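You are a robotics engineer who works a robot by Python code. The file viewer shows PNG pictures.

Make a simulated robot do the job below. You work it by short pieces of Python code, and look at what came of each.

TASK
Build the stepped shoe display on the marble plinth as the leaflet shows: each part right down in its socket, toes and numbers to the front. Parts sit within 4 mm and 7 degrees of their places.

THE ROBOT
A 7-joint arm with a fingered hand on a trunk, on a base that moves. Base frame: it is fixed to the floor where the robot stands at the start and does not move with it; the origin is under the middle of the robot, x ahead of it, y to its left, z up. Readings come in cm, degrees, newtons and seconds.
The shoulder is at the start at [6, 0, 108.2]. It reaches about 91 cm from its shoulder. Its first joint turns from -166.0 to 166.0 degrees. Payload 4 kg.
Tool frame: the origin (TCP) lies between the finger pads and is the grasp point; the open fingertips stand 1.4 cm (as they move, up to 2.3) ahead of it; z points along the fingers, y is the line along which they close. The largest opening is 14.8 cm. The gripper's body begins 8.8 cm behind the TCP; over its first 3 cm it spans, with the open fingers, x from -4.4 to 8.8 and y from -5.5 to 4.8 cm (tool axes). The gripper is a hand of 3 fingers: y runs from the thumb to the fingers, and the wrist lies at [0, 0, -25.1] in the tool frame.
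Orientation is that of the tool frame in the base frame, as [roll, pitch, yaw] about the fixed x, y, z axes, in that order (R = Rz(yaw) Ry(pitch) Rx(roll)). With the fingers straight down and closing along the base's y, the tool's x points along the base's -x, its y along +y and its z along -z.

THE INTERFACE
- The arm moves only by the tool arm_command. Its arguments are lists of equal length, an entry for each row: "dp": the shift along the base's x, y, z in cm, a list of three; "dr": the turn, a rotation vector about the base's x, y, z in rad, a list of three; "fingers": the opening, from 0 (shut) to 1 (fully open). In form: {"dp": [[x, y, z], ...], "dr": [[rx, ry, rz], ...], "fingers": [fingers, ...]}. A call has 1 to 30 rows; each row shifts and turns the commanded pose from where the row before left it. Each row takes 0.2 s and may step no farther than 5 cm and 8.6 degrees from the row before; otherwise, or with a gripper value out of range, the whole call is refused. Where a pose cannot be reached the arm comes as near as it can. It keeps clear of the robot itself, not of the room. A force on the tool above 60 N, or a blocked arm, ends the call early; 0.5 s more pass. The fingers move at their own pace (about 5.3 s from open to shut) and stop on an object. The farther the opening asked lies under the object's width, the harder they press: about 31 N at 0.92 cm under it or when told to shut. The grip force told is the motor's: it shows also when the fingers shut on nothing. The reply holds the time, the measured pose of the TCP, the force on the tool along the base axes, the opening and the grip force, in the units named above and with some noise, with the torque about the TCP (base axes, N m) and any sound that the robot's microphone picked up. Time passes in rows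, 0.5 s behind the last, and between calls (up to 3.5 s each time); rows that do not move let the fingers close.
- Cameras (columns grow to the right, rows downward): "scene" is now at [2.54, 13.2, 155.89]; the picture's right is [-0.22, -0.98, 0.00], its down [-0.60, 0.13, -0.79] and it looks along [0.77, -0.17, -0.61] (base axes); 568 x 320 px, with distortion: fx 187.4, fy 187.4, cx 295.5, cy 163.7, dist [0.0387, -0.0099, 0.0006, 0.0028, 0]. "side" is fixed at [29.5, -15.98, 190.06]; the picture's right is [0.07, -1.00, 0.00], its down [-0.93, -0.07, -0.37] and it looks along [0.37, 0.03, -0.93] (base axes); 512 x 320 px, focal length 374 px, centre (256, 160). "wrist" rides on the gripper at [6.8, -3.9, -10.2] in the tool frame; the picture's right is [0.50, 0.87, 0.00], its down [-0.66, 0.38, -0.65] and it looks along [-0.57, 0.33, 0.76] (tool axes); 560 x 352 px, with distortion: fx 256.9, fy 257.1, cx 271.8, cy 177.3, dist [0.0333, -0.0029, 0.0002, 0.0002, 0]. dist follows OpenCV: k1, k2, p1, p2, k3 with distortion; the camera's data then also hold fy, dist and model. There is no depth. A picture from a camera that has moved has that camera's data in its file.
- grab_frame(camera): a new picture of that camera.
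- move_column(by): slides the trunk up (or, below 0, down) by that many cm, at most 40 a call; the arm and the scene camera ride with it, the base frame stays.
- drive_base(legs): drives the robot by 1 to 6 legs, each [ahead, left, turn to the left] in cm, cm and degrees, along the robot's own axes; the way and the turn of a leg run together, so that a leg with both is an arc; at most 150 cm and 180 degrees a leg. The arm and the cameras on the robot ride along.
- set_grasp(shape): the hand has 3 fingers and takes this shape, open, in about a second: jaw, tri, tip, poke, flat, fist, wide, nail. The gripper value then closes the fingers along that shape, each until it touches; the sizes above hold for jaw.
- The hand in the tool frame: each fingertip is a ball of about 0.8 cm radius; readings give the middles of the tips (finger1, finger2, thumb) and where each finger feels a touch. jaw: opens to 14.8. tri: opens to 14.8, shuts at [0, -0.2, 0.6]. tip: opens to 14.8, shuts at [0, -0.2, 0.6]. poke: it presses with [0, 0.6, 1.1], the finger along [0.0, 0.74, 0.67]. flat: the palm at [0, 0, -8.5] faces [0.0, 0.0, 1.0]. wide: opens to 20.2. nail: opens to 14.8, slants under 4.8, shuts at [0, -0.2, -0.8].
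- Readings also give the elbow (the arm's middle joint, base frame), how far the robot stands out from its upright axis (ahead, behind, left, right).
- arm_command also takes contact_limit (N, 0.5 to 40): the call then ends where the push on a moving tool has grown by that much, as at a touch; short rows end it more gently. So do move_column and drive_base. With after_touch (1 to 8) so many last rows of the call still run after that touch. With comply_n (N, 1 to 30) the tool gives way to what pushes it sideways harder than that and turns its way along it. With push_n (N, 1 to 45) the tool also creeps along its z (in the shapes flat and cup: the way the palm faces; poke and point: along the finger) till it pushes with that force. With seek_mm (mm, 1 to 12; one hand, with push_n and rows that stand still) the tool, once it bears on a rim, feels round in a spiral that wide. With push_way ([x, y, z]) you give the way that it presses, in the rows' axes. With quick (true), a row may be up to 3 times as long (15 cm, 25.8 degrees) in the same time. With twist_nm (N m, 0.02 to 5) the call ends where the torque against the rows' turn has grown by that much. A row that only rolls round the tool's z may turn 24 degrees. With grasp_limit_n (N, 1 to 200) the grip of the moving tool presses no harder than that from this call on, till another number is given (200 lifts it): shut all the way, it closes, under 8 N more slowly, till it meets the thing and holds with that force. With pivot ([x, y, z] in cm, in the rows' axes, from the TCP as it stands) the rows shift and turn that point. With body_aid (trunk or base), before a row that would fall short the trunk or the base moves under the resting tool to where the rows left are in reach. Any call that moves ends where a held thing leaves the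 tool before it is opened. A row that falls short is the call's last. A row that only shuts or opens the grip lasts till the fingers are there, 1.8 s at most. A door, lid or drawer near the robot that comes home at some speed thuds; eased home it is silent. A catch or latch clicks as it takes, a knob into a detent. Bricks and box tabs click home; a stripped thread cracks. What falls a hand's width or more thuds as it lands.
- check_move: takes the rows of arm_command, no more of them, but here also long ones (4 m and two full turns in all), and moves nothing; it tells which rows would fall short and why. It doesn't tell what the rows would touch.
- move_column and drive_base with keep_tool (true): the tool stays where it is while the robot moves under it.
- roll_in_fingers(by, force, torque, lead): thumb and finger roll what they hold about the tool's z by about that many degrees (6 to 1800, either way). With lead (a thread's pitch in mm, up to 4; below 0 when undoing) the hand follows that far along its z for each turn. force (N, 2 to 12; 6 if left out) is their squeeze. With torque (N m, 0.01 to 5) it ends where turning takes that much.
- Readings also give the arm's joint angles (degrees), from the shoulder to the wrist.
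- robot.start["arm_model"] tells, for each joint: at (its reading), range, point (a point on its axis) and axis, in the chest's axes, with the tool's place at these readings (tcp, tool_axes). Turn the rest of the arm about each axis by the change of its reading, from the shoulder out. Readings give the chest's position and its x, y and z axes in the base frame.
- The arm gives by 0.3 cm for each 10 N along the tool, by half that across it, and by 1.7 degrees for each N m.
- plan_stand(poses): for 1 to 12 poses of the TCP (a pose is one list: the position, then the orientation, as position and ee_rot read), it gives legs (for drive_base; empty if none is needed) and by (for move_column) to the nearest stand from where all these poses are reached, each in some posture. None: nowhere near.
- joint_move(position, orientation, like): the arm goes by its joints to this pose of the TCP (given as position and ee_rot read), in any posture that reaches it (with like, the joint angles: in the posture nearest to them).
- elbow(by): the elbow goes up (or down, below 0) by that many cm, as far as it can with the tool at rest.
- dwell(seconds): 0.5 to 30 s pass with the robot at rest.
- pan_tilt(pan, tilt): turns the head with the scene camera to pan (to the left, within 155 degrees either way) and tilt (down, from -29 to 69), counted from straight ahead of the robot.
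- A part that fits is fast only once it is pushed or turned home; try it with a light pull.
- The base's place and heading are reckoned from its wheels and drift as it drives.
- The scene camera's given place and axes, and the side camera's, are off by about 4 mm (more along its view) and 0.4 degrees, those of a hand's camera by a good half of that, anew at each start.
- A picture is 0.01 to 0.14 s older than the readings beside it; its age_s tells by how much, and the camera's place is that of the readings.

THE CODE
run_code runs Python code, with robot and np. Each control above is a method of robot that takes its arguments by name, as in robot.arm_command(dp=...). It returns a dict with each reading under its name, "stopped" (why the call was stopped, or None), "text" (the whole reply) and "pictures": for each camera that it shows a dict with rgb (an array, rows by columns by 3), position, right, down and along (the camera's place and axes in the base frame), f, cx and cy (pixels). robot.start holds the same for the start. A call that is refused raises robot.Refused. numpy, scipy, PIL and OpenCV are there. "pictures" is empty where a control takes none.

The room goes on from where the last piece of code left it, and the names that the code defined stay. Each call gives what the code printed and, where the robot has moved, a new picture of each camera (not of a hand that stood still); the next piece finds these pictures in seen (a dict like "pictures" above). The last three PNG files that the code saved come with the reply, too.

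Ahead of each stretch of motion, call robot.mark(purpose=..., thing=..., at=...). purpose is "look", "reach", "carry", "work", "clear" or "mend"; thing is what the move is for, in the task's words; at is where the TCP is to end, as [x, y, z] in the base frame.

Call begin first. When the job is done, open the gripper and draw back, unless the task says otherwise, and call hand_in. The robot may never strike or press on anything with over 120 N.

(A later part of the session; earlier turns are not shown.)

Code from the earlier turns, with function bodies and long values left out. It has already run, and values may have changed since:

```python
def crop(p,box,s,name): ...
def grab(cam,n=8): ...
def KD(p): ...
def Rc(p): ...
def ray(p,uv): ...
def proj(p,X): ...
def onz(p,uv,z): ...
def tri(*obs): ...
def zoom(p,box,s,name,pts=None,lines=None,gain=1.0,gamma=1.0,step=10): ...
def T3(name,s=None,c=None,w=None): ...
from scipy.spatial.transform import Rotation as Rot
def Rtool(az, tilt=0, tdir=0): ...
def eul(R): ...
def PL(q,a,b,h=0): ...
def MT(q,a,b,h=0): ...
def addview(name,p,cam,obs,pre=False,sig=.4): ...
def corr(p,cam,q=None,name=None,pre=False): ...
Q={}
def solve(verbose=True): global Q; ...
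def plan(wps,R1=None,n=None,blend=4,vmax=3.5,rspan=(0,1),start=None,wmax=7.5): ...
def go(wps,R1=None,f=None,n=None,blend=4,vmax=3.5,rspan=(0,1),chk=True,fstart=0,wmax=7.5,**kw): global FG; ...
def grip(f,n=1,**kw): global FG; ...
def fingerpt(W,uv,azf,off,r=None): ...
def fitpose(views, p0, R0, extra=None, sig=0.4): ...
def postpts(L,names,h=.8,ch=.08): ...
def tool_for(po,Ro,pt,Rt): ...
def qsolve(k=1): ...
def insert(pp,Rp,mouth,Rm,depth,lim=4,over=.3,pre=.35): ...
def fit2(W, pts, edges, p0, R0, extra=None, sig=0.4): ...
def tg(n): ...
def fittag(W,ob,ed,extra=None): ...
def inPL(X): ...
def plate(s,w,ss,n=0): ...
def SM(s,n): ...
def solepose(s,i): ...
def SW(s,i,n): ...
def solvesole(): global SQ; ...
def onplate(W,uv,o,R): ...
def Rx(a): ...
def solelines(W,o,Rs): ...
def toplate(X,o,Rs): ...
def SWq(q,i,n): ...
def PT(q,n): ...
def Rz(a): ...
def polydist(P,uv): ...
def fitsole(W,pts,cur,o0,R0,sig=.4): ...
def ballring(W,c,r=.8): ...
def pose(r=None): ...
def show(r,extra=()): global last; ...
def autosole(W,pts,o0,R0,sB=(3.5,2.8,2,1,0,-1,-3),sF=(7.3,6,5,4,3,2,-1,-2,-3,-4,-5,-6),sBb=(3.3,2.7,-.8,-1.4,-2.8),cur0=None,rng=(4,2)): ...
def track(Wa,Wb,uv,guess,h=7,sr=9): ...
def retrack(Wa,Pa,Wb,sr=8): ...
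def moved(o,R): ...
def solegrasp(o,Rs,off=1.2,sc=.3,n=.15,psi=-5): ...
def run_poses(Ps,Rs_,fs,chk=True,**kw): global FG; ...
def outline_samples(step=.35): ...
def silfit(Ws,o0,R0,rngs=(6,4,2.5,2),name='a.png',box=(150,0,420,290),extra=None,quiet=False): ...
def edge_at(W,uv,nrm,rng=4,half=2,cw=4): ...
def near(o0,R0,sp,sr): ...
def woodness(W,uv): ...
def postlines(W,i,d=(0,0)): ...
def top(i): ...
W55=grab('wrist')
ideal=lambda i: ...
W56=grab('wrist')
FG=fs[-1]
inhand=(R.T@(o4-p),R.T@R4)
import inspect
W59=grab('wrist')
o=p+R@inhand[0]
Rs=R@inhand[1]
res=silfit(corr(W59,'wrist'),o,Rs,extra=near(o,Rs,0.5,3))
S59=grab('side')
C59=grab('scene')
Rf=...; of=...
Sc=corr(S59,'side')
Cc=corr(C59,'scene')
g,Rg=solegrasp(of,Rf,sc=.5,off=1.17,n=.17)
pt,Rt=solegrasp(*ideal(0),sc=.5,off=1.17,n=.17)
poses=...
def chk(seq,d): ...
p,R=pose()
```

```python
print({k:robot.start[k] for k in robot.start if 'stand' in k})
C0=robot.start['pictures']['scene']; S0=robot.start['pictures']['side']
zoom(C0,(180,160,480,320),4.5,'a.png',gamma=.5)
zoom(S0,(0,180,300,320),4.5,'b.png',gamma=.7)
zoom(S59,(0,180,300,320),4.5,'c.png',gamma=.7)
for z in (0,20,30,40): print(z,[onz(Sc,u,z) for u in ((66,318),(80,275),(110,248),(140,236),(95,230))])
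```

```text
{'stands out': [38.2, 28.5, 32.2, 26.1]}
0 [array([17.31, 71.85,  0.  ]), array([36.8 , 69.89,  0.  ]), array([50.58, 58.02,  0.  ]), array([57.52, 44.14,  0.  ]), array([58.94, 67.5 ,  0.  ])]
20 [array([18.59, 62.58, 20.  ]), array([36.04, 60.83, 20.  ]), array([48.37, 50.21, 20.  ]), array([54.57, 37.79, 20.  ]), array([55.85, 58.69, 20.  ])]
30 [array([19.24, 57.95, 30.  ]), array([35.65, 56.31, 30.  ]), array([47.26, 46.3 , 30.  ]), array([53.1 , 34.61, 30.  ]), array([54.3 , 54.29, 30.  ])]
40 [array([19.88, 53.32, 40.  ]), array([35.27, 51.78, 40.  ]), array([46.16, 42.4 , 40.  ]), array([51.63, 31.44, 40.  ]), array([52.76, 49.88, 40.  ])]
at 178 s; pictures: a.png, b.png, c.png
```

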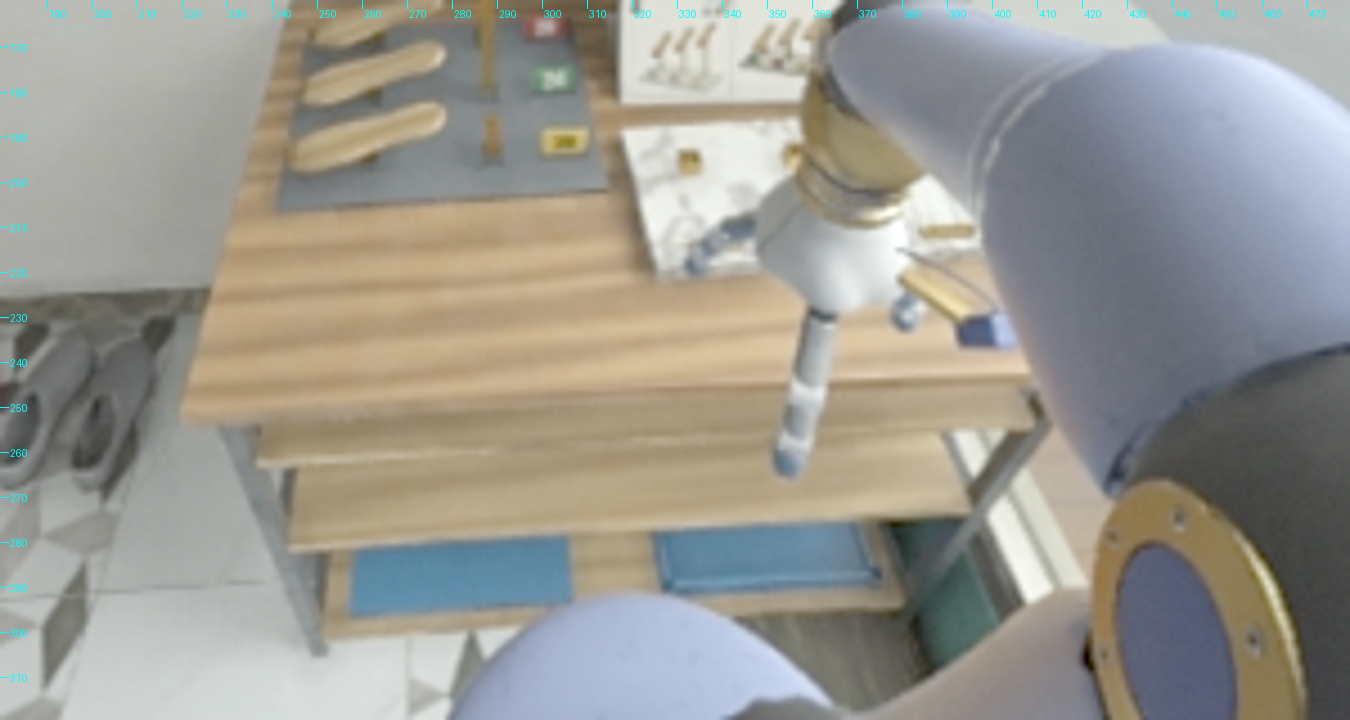

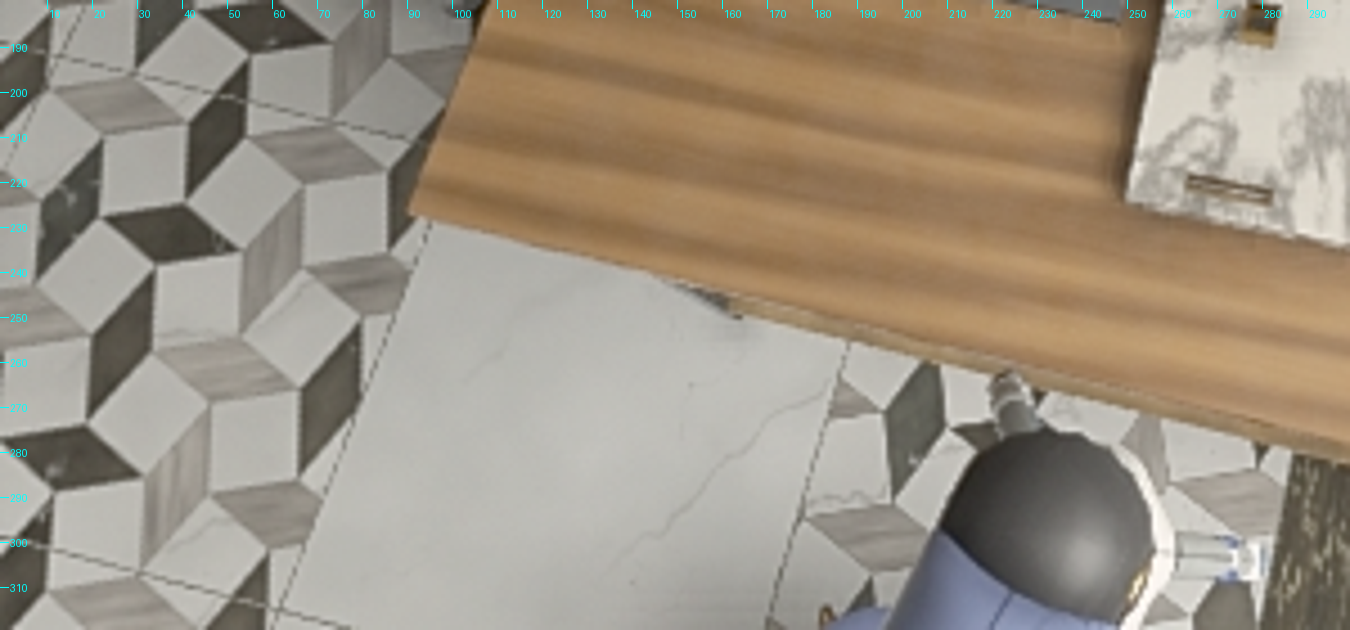

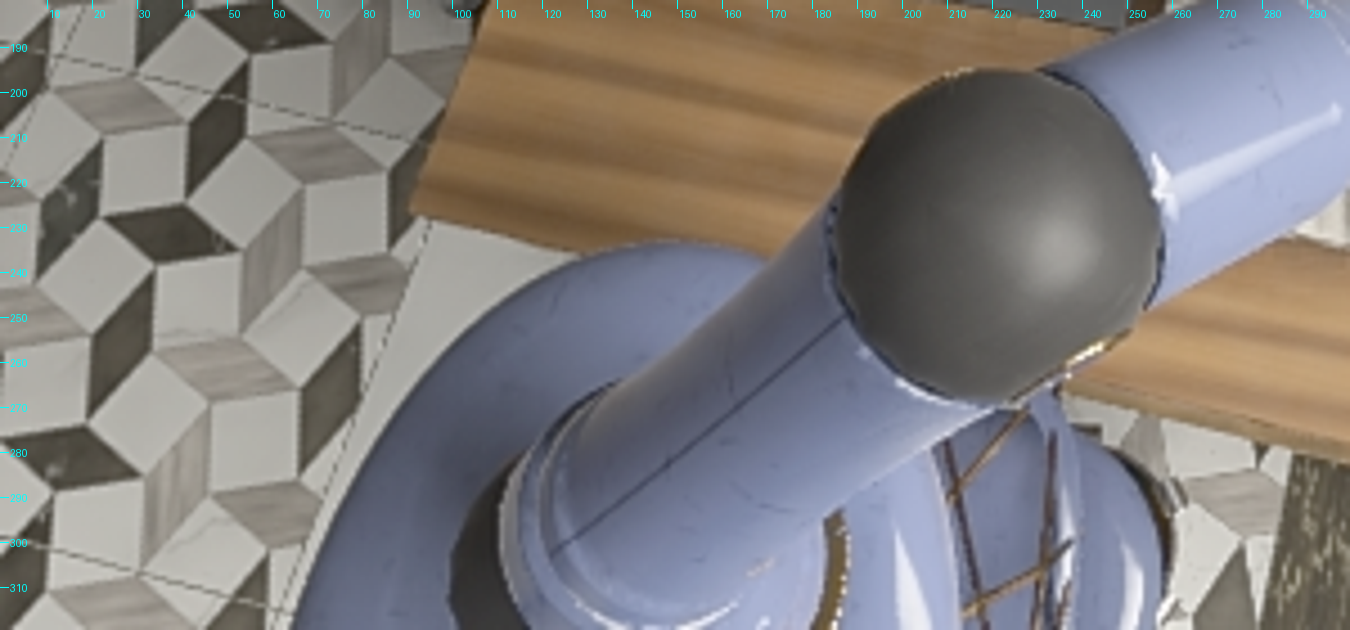

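```python
p,R=pose(); q=p-6.5*R[:,2]
robot.mark(purpose='clear',thing='second sole on the middle post',at=[float(x) for x in q])
grip(9.6/14.8,4)
go([q],n=6)
W60=grab('wrist')
o,Rs=ideal(1)
res=silfit(corr(W60,'wrist'),o,Rs,extra=near(o,Rs,0.5,3)); print(res[0]-top(1))
```

```text
{'t': 179.3, 'position': [61.15, -32.22, 95.92], 'ee_rot': [179.0, 18.3, 168.6], 'force': [0.2, -0.6, -0.5], 'mean force': [-0.08, -0.08, 0.25], 'torque': [0.0, 0.01, 0.02], 'finger_gap': 9.76, 'grasp_force': 0.0, 'fingertips': [[4.94, 2.92, 0.65], [-4.83, 2.84, 0.65], [0.02, -5.61, 0.58]], 'joint angles': [61.2, 32.8, 6.8, 103.8, 18.4, 32.6, -149.6]} best [ 61.07 -32.23  95.82]
{'t': 180.9, 'position': [59.14, -32.02, 101.97], 'ee_rot': [179.0, 18.3, 168.6], 'force': [-0.8, 1.0, 0.0], 'torque': [0.03, -0.03, 0.01], 'finger_gap': 9.73, 'grasp_force': 0.0, 'fingertips': [[4.77, 2.86, 0.66], [-4.83, 2.84, 0.65], [0.02, -5.61, 0.58]], 'joint angles': [63.0, 24.9, 6.3, 104.2, 17.4, 40.3, -148.8]} best [ 59.05 -31.99 101.82]
n 83 med res 0.12 pose [ 61.48 -33.58  92.22] [-0.08  0.89 82.36] sd [0.04 0.07 0.04] [1.24 0.44 0.38]
 tips [array([4.28, 5.15, 5.88]), array([ 3.62, -4.43,  5.85]), array([-4.49,  0.98,  5.84])] tcp [1.1  0.58 6.49]
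[-0.11 -0.02 -2.07]
at 181 s; pictures: scene, wrist, side, a.png
```

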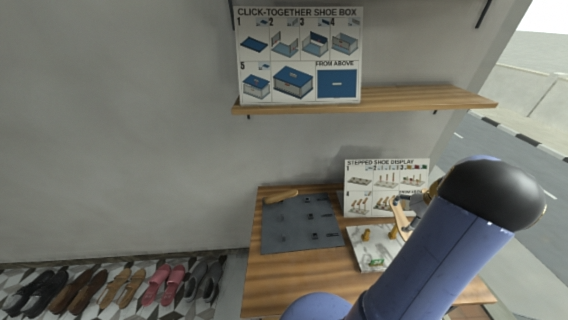

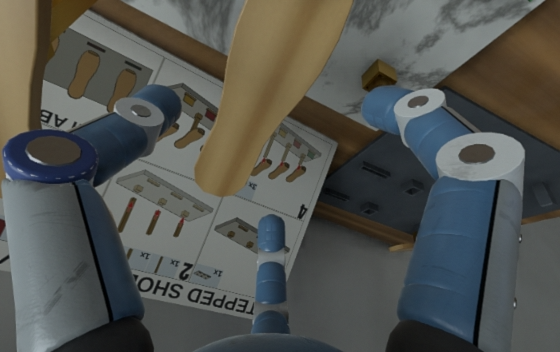

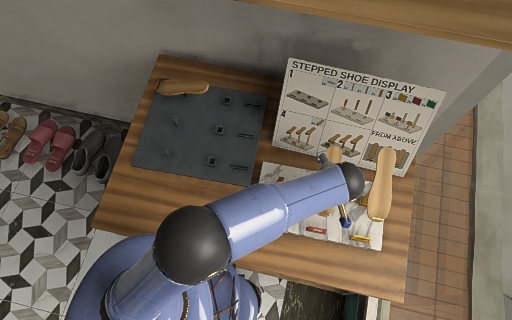

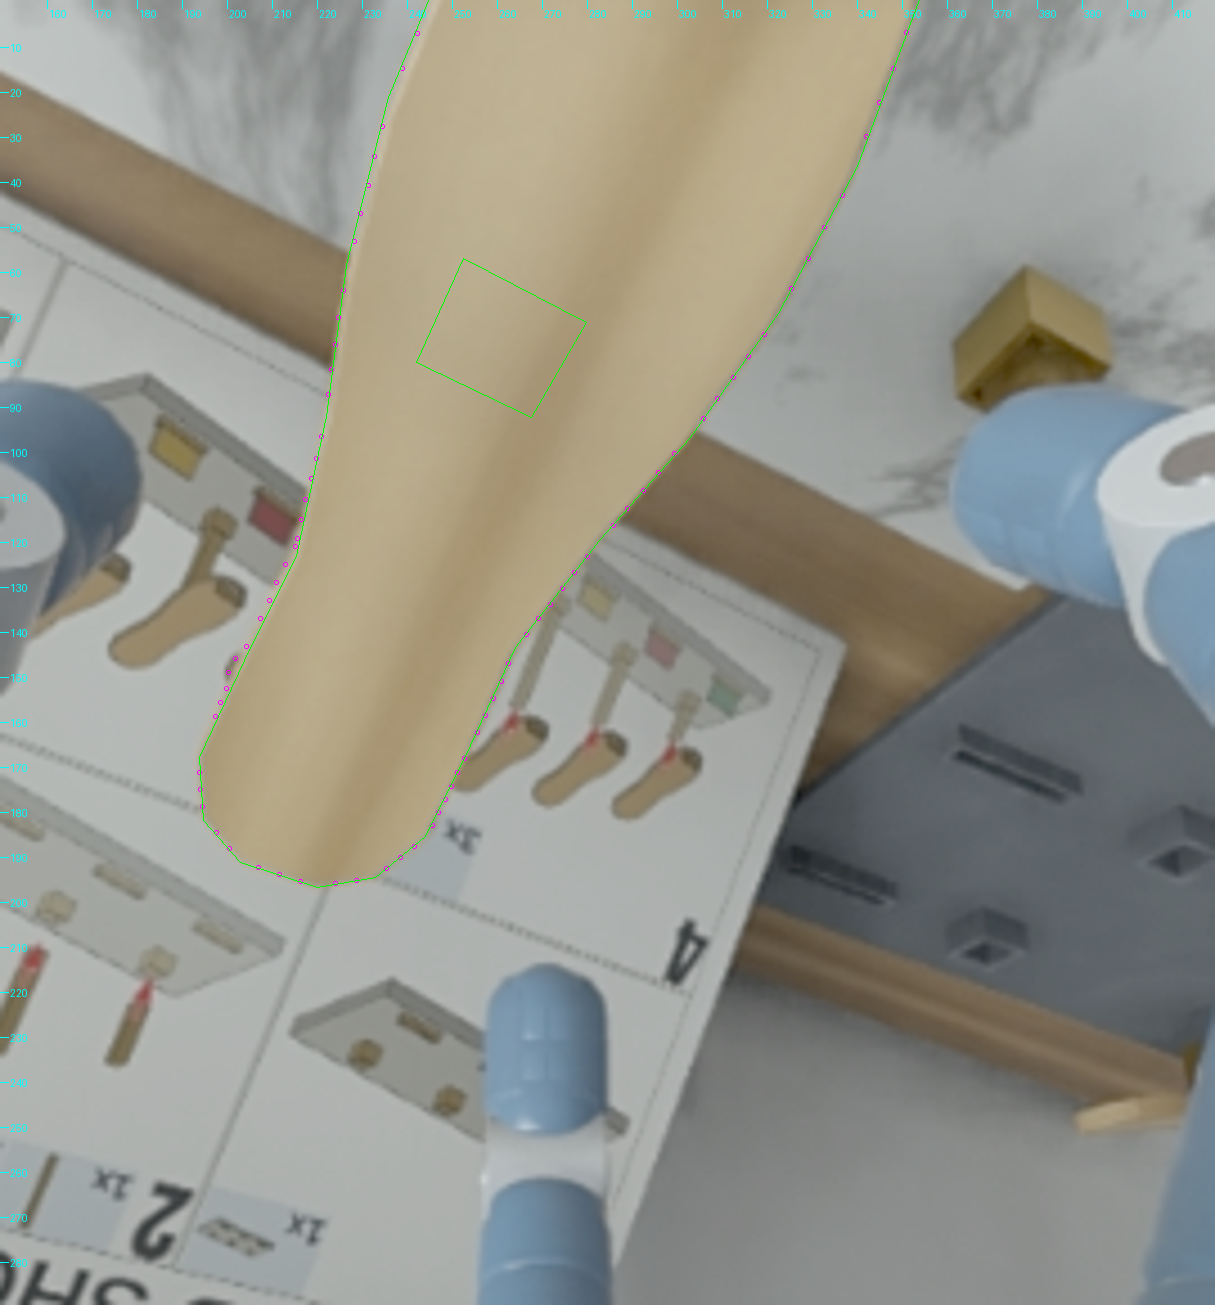

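```python
C60=grab('scene'); S60=grab('side')
robot.mark(purpose='reach',thing='third sole',at=[float(x) for x in g])
r=robot.drive_base(legs=[[3.3,17.5,0]]); show(r); print(r['text'])
W61=grab('wrist'); C61=grab('scene')
Wc=corr(W61,'wrist')
zoom(Wc,(0,0,560,352),2.5,'a.png',gamma=.6,lines=postlines(Wc,0)+solelines(Wc,*ideal(1))[:1]+solelines(Wc,of,Rf)[:1],step=20)
```

```text
{'t': 182.7, 'position': [62.52, -14.64, 101.91], 'ee_rot': [179.1, 18.4, 168.9], 'force': [0.3, 0.0, -0.6], 'torque': [-0.02, 0.03, -0.03], 'finger_gap': 9.73, 'grasp_force': 0.0, 'fingertips': [[4.77, 2.86, 0.66], [-4.83, 2.84, 0.65], [0.02, -5.61, 0.58]], 'joint angles': [63.0, 24.9, 6.3, 104.1, 17.4, 40.4, -148.8]} best [ 62.49 -14.54 101.84]
t: 182.7
position: [62.52, -14.64, 101.91]
ee_rot: [179.1, 18.4, 168.9]
force: [0.3, 0.0, -0.6]
torque: [-0.02, 0.03, -0.03]
finger_gap: 9.73
grasp_force: 0.0
shape: jaw
fingertips: [[4.77, 2.86, 0.66], [-4.83, 2.84, 0.65], [0.02, -5.61, 0.58]]
joint angles: [63.0, 24.9, 6.3, 104.1, 17.4, 40.4, -148.8]
elbow: [39.19, 9.01, 143.31]
trunk travel left (down, up): [-57.7, 1.3]
robot x, y, heading: [24.95, 24.69, 0.1]
stands out: [44.5, 34.9, 32.3, 47.1]
chest position: [24.88, 24.62, 114.2]
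chest axes: [[1.0, 0.0004, 0.0001], [-0.0004, 1.0, -0.0006], [-0.0001, 0.0006, 1.0]]
head pan, tilt: [-12.5, 37.7]
at 183 s; pictures: scene, wrist, side, a.png
```

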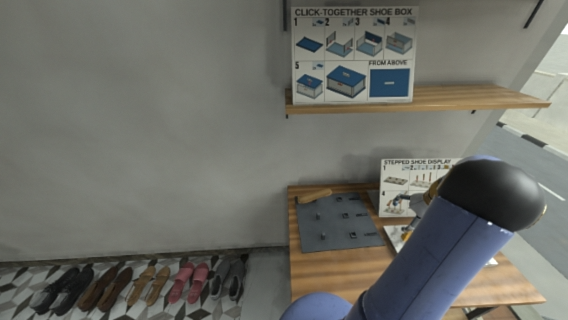

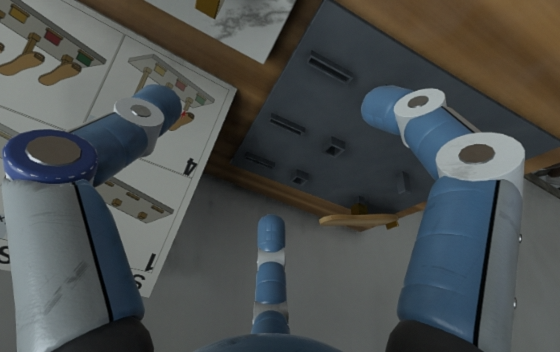

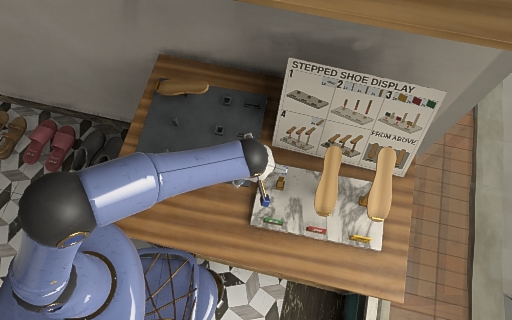

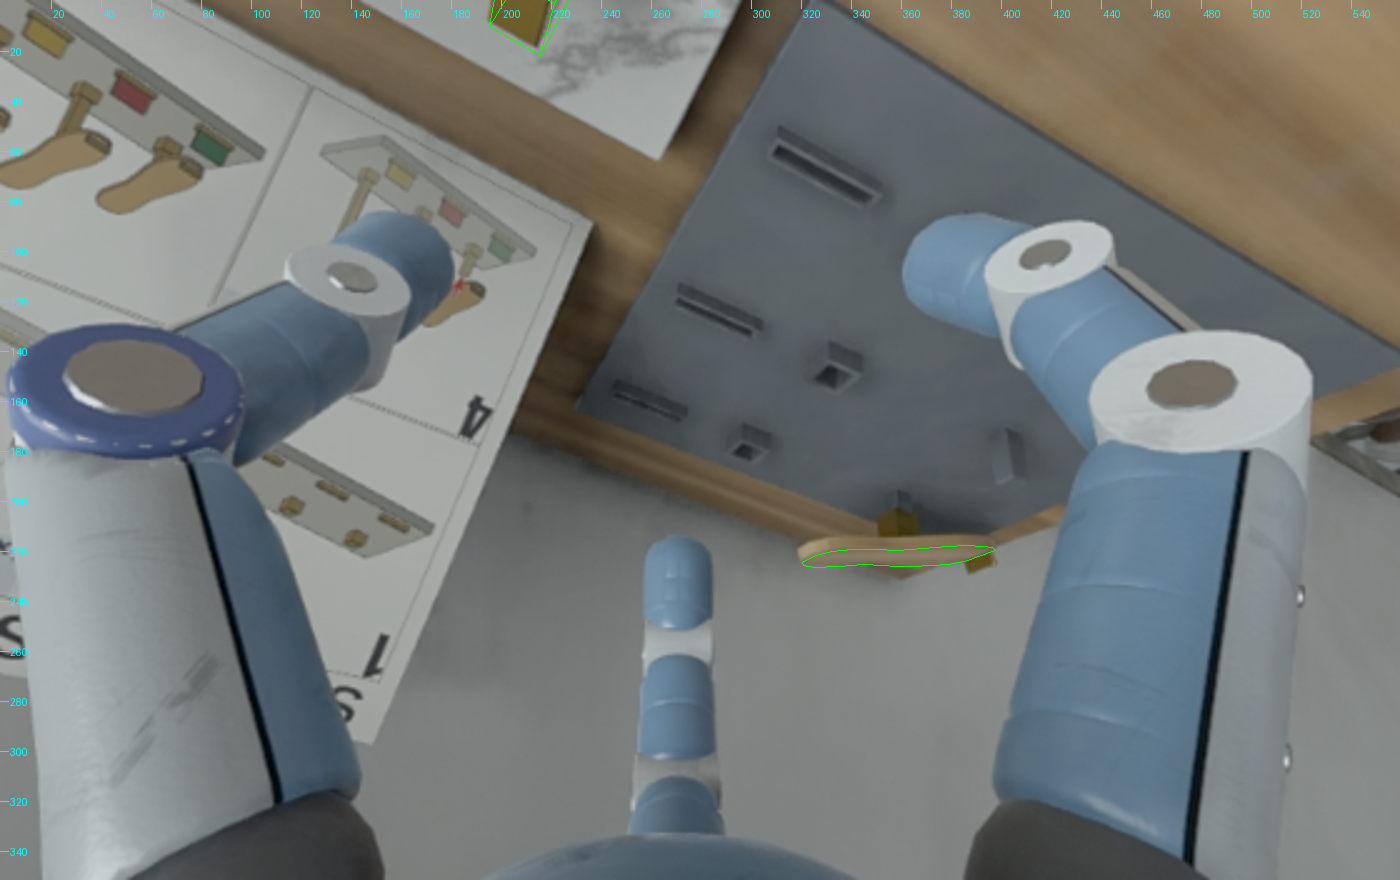

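```python
g,Rg=solegrasp(of,Rz(-8.06),sc=.5,off=1.17,n=.17)
robot.mark(purpose='reach',thing='third sole',at=[float(x) for x in g])
h=g-3*Rg[:,2]
go([g-7.5*Rg[:,2]+[-2,-2,0],h],Rg,f=9.6/14.8,blend=6,vmax=4,rspan=(0.02,.88))
W62=grab('wrist')
o9,R9=silfit(corr(W62,'wrist'),of,Rz(-8.06),rngs=(12,9,6,4,2.5,2),extra=near(of,Rz(-8.06),np.array([1,1,.15]),np.array([.5,.5,3])))
```

```text
{'t': 187.7, 'position': [95.01, 12.97, 89.19], 'ee_rot': [178.2, 18.2, 76.9], 'force': [-0.3, -0.1, -0.4], 'torque': [-0.04, -0.01, 0.0], 'finger_gap': 9.73, 'grasp_force': 0.0, 'fingertips': [[4.77, 2.86, 0.66], [-4.83, 2.84, 0.65], [0.02, -5.61, 0.58]], 'joint angles': [-5.4, 76.9, -31.9, 33.6, 13.3, 73.9, 5.9]} best [95.14 12.96 89.33]
n 82 med res 0.22 pose [93.53 11.82 82.9 ] [-0.5   0.07 -7.29] sd [0.03 0.04 0.02] [0.19 0.47 0.16]
 tips [array([4.75, 4.82, 2.44]), array([ 3.8 , -4.73,  2.34]), array([-4.14,  0.91,  2.47])] tcp [1.44 0.34 3.05]
at 188 s; pictures: scene, wrist, side, a.png
```

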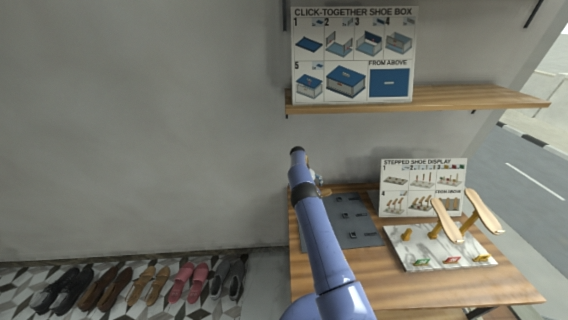

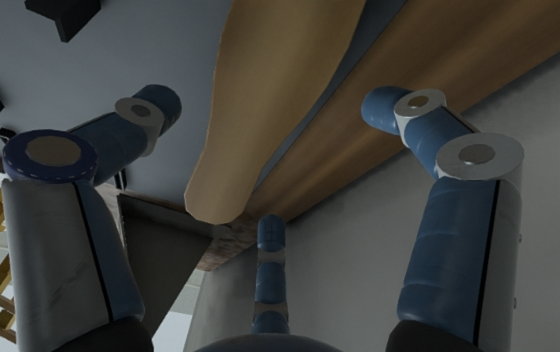

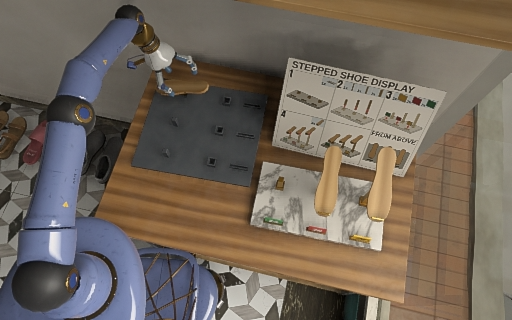

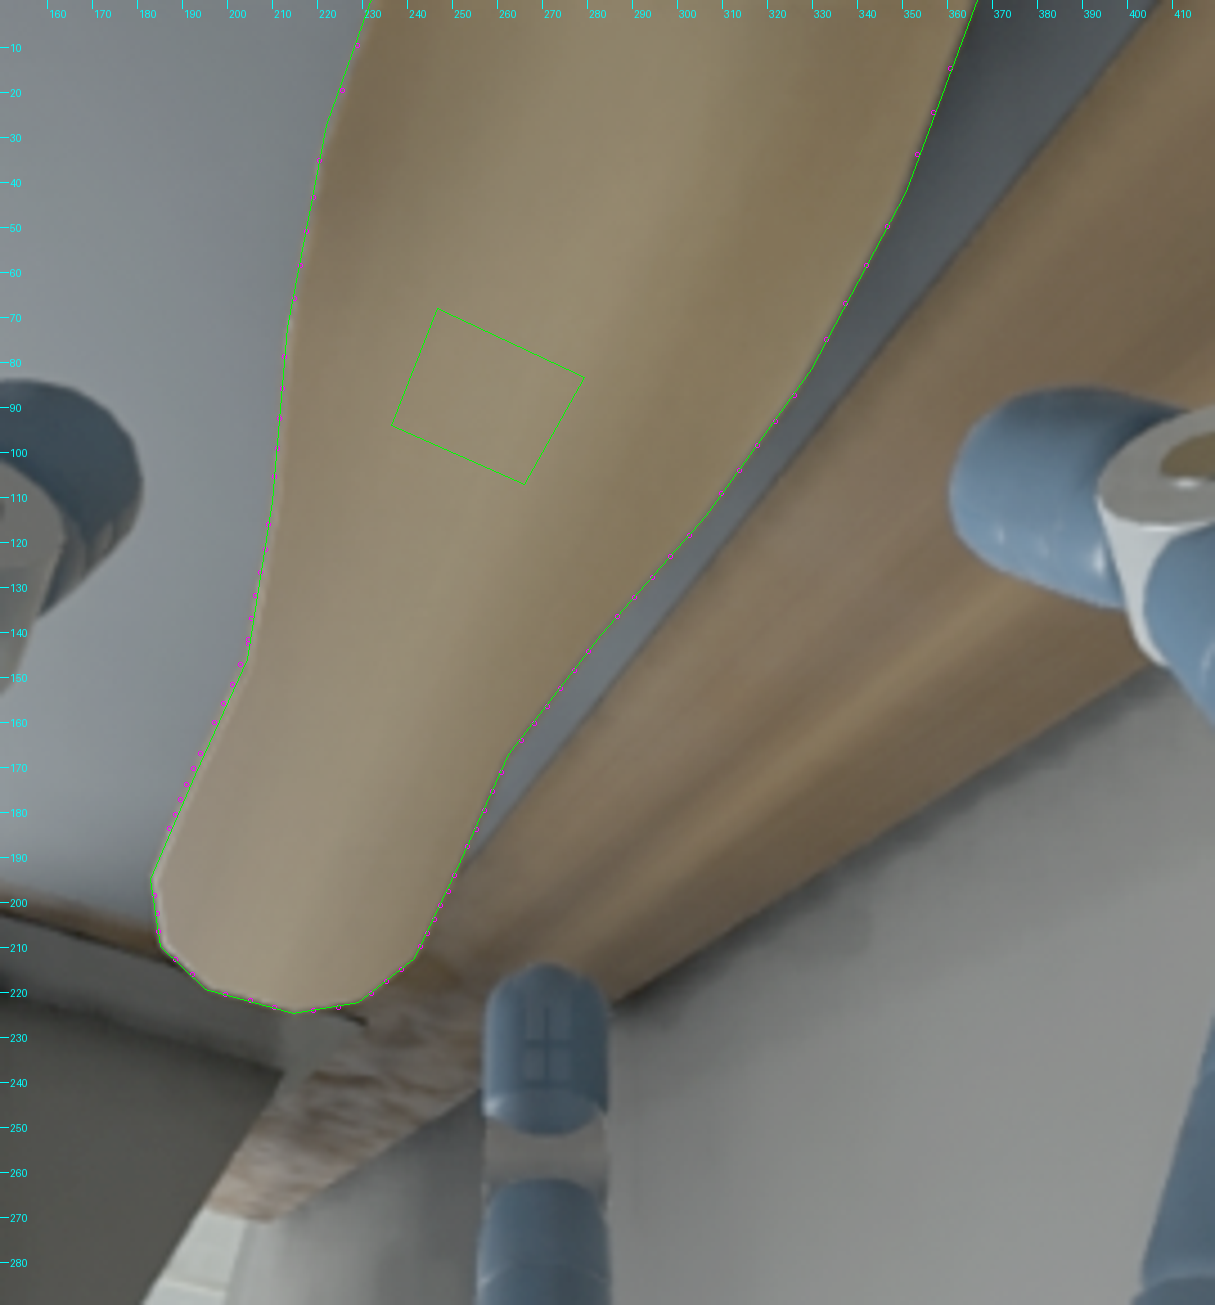

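```python
g,Rg=solegrasp(o9,R9,sc=.5,off=1.17,n=.17)
print(g,eul(Rg))
go([g],Rg,n=5,f=8.8/14.8)
W63=grab('wrist')
o10,R10=silfit(corr(W63,'wrist'),o9,R9,rngs=(9,6,4,2.5,2),extra=near(o9,R9,np.array([.5,.5,.2]),np.array([.5,.5,2])))
```

```text
[94.77 12.22 86.55] [np.float64(178.36220471250604), np.float64(18.86424164168529), np.float64(77.44631045780184)]
{'t': 189.0, 'position': [94.46, 12.47, 86.44], 'ee_rot': [178.4, 18.8, 77.6], 'force': [-0.7, -0.4, -0.8], 'torque': [0.0, -0.02, 0.01], 'finger_gap': 8.79, 'grasp_force': 0.0, 'fingertips': [[4.48, 2.65, 0.52], [-4.57, 2.68, 0.48], [-0.04, -5.23, 0.7]], 'joint angles': [-5.6, 78.2, -31.6, 36.4, 13.0, 69.9, 5.5]} best [94.49 12.3  86.54]
n 84 med res 0.27 pose [93.32 11.83 82.86] [-0.57 -0.14 -7.41] sd [0.02 0.04 0.01] [0.17 0.45 0.15]
 tips [array([ 4.12,  4.79, -0.31]), array([ 3.41, -4.23, -0.29]), array([-4.11,  0.93, -0.48])] tcp [1.11 0.54 0.21]
at 189 s; pictures: scene, wrist, side, a.png
```

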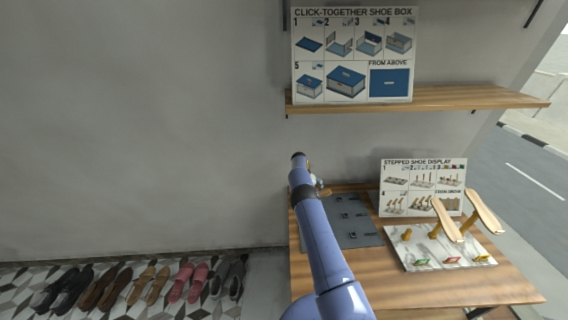

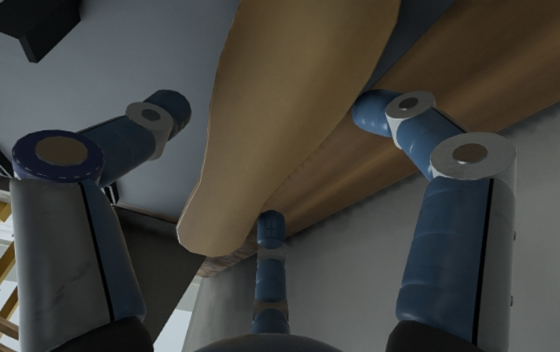

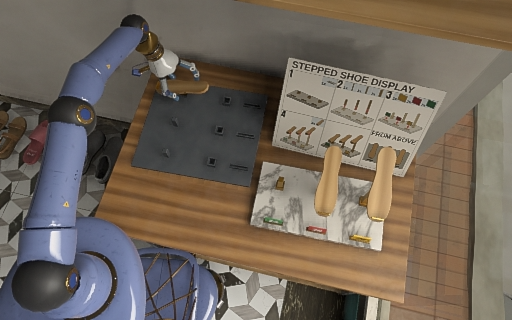

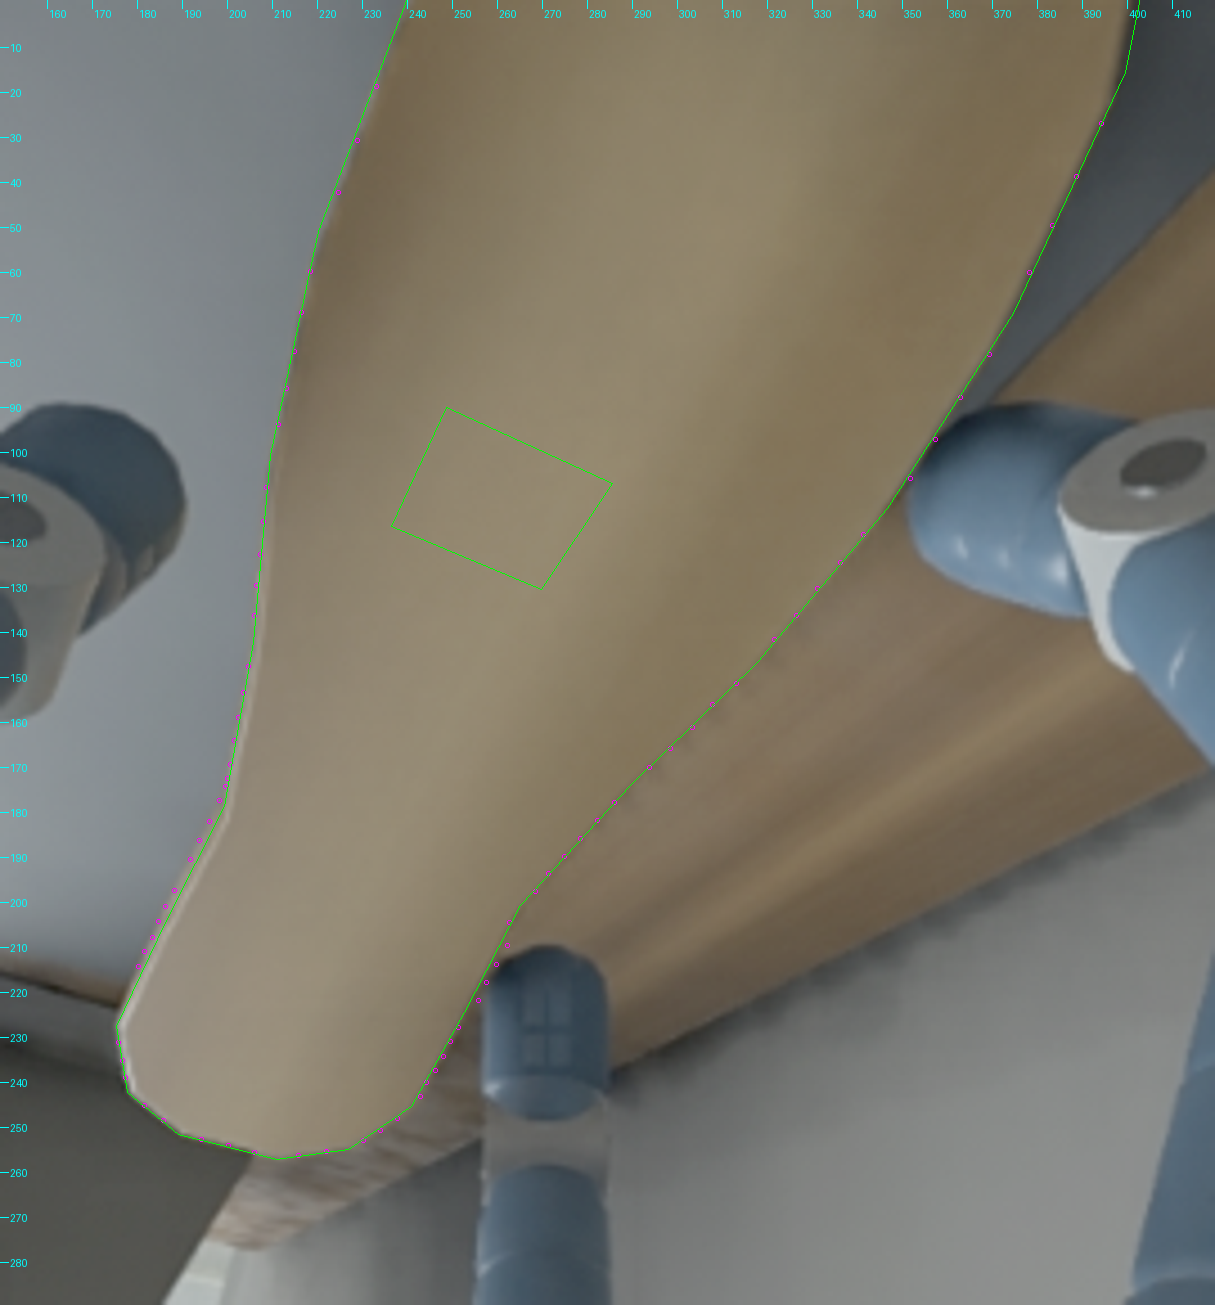

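```python
fs=[x/14.8 for x in (6.6,6.6,5.9,5.9,5.45,5.45)]
r=robot.arm_command(dp=[[0,0,0]]*6,dr=[[0,0,0]]*6,fingers=fs,grasp_limit_n=8.5); FG=fs[-1]; show(r)
W64=grab('wrist')
o11,R11=silfit(corr(W64,'wrist'),o10,R10,rngs=(6,4,2.5,2),extra=near(o10,R10,np.array([.5,.5,.2]),np.array([1,1,2])))
p,R=pose(); print(inhand[0],eul(inhand[1])); print(R.T@(o11-p),eul(R.T@R11))
```

```text
{'t': 191.1, 'position': [94.46, 12.46, 86.44], 'ee_rot': [178.4, 18.8, 77.6], 'force': [-0.7, 0.6, -0.3], 'mean force': [0.01, 0.05, -0.09], 'torque': [0.01, 0.0, -0.02], 'finger_gap': 6.22, 'grasp_force': 9.1, 'fingertips': [[2.78, 2.01, 0.4], [-2.59, 1.91, 0.44], [-0.1, -4.19, 0.43]], 'touch': [[2.81, 1.34, 0.38], [-2.61, 1.28, 0.33], [0.08, -3.69, 0.51]], 'joint angles': [-5.6, 78.2, -31.6, 36.5, 13.0, 69.8, 5.5]} best [94.49 12.3  86.54]
n 84 med res 0.36 pose [93.2  11.89 82.86] [-0.63 -1.16 -8.62] sd [0.04 0.04 0.02] [0.27 0.77 0.23]
 tips [array([ 3.45,  3.19, -0.23]), array([ 3.04, -2.16, -0.29]), array([-2.91,  0.66, -0.19])] tcp [1.29 0.53 0.18]
 touch [array([ 2.78,  3.26, -0.21]), array([ 2.42, -2.15, -0.17]), array([-2.4 ,  0.82, -0.28])]
[ 0.37 -1.27  3.61] [np.float64(-162.03529842515138), np.float64(0.1646049847749192), np.float64(86.2651593410409)]
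[ 0.54 -1.27  3.67] [np.float64(-161.76286549779564), np.float64(0.7175829934451095), np.float64(86.79782287910142)]
at 191 s; pictures: scene, wrist, side, a.png
```

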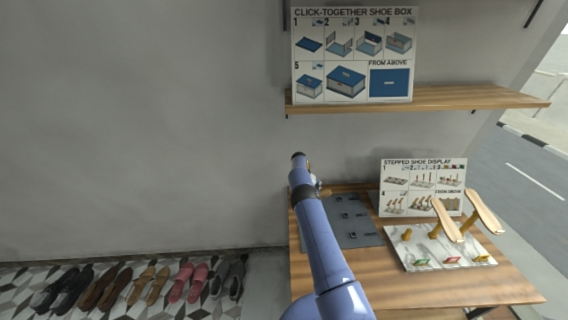

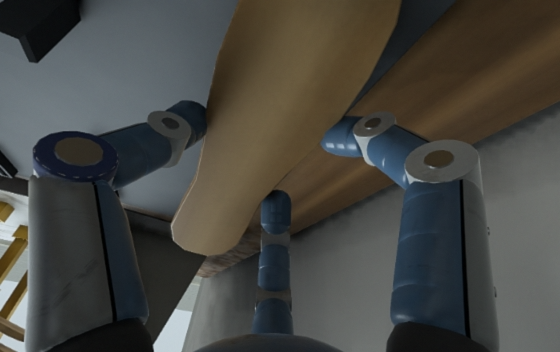

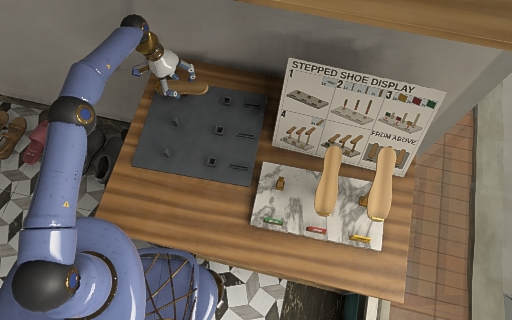

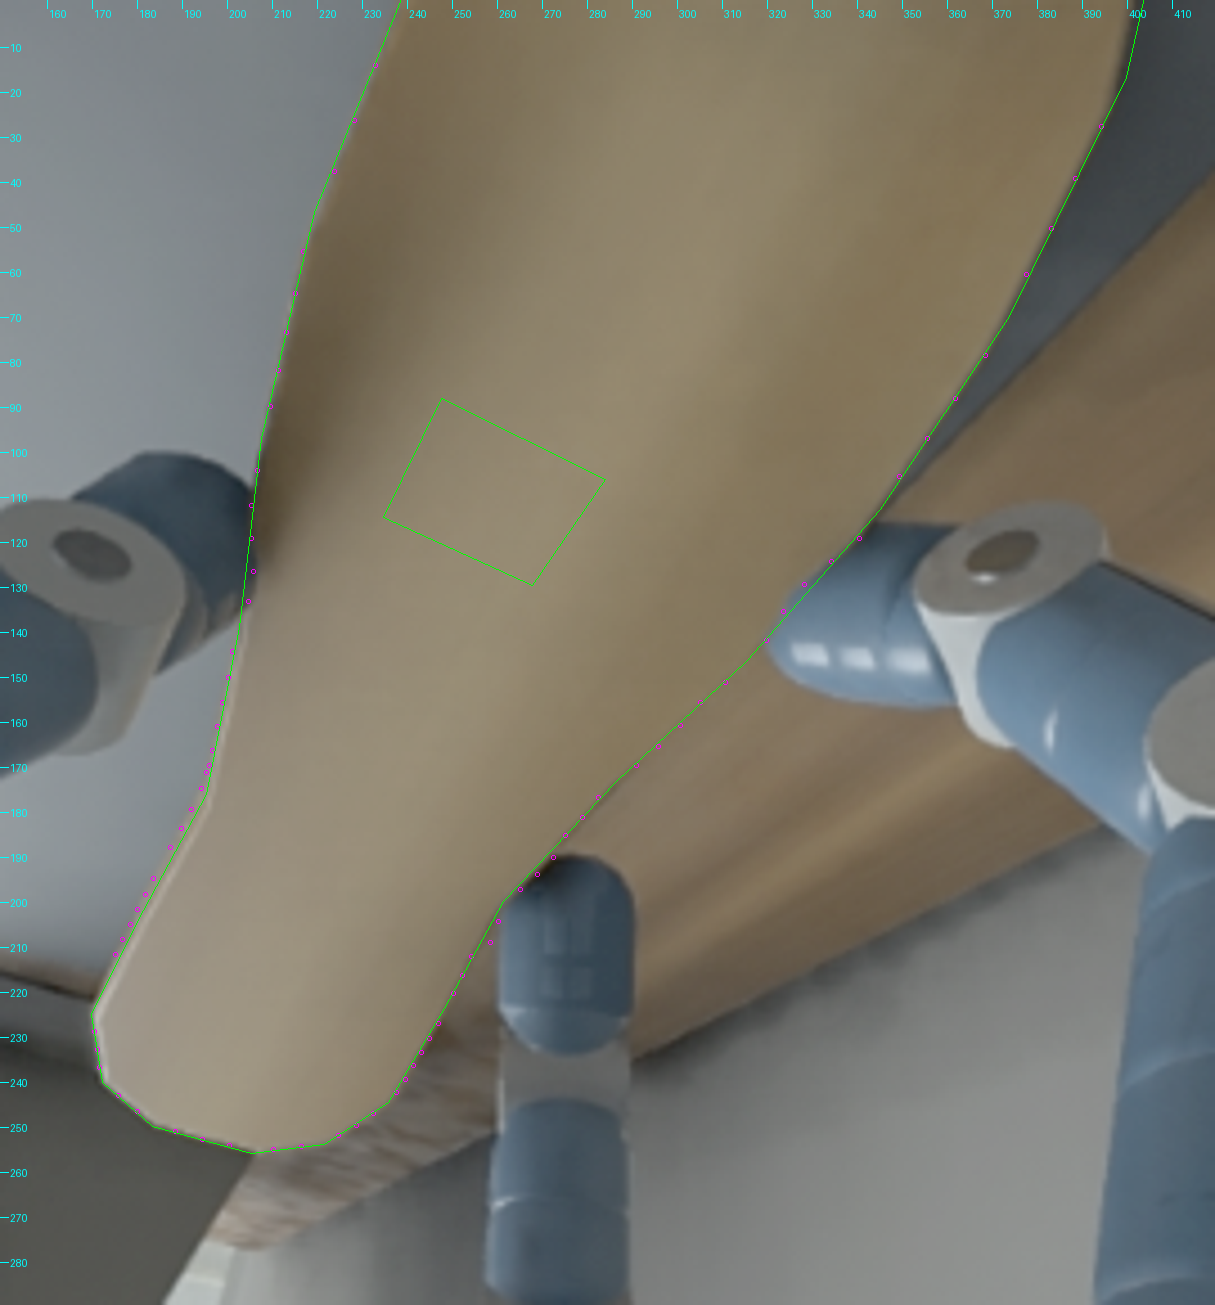

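```python
p,R=pose(); inhand=(R.T@(o11-p),R.T@R11)
C64=grab('scene'); S64=grab('side')
Wc=corr(W61,'wrist')
zoom(Wc,(180,0,300,80),10,'a.png',gamma=.6,lines=postlines(Wc,0),pts=proj(Wc,[PT(Q,'pl_BL')]))
print(postlines(Wc,0)[0],proj(Wc,[PT(Q,'pl_BL')]))
Wc=corr(W60,'wrist')
zoom(Wc,(340,50,420,140),10,'b.png',gamma=.6,lines=postlines(Wc,0),pts=proj(Wc,[PT(Q,k) for k in ('pl_BL','sock_0_FR','sock_0_FRb','sock_0_FL','sock_0_BR')]))
Cc=corr(C64,'scene')
zoom(Cc,(375,180,515,280),9,'c.png',lines=postlines(Cc,0)+solelines(Cc,*ideal(1))[:1]+solelines(Cc,*ideal(2))[:1],pts=proj(Cc,[PT(Q,k) for k in ('pl_BL','pl_FL','pl_FR')]))
```

```text
[[199.43 -12.11]
 [221.28   0.82]
 [215.72  21.55]
 [195.21  10.05]
 [199.43 -12.11]] [[264.09  65.55]]
at 191 s; pictures: a.png, b.png, c.png
```

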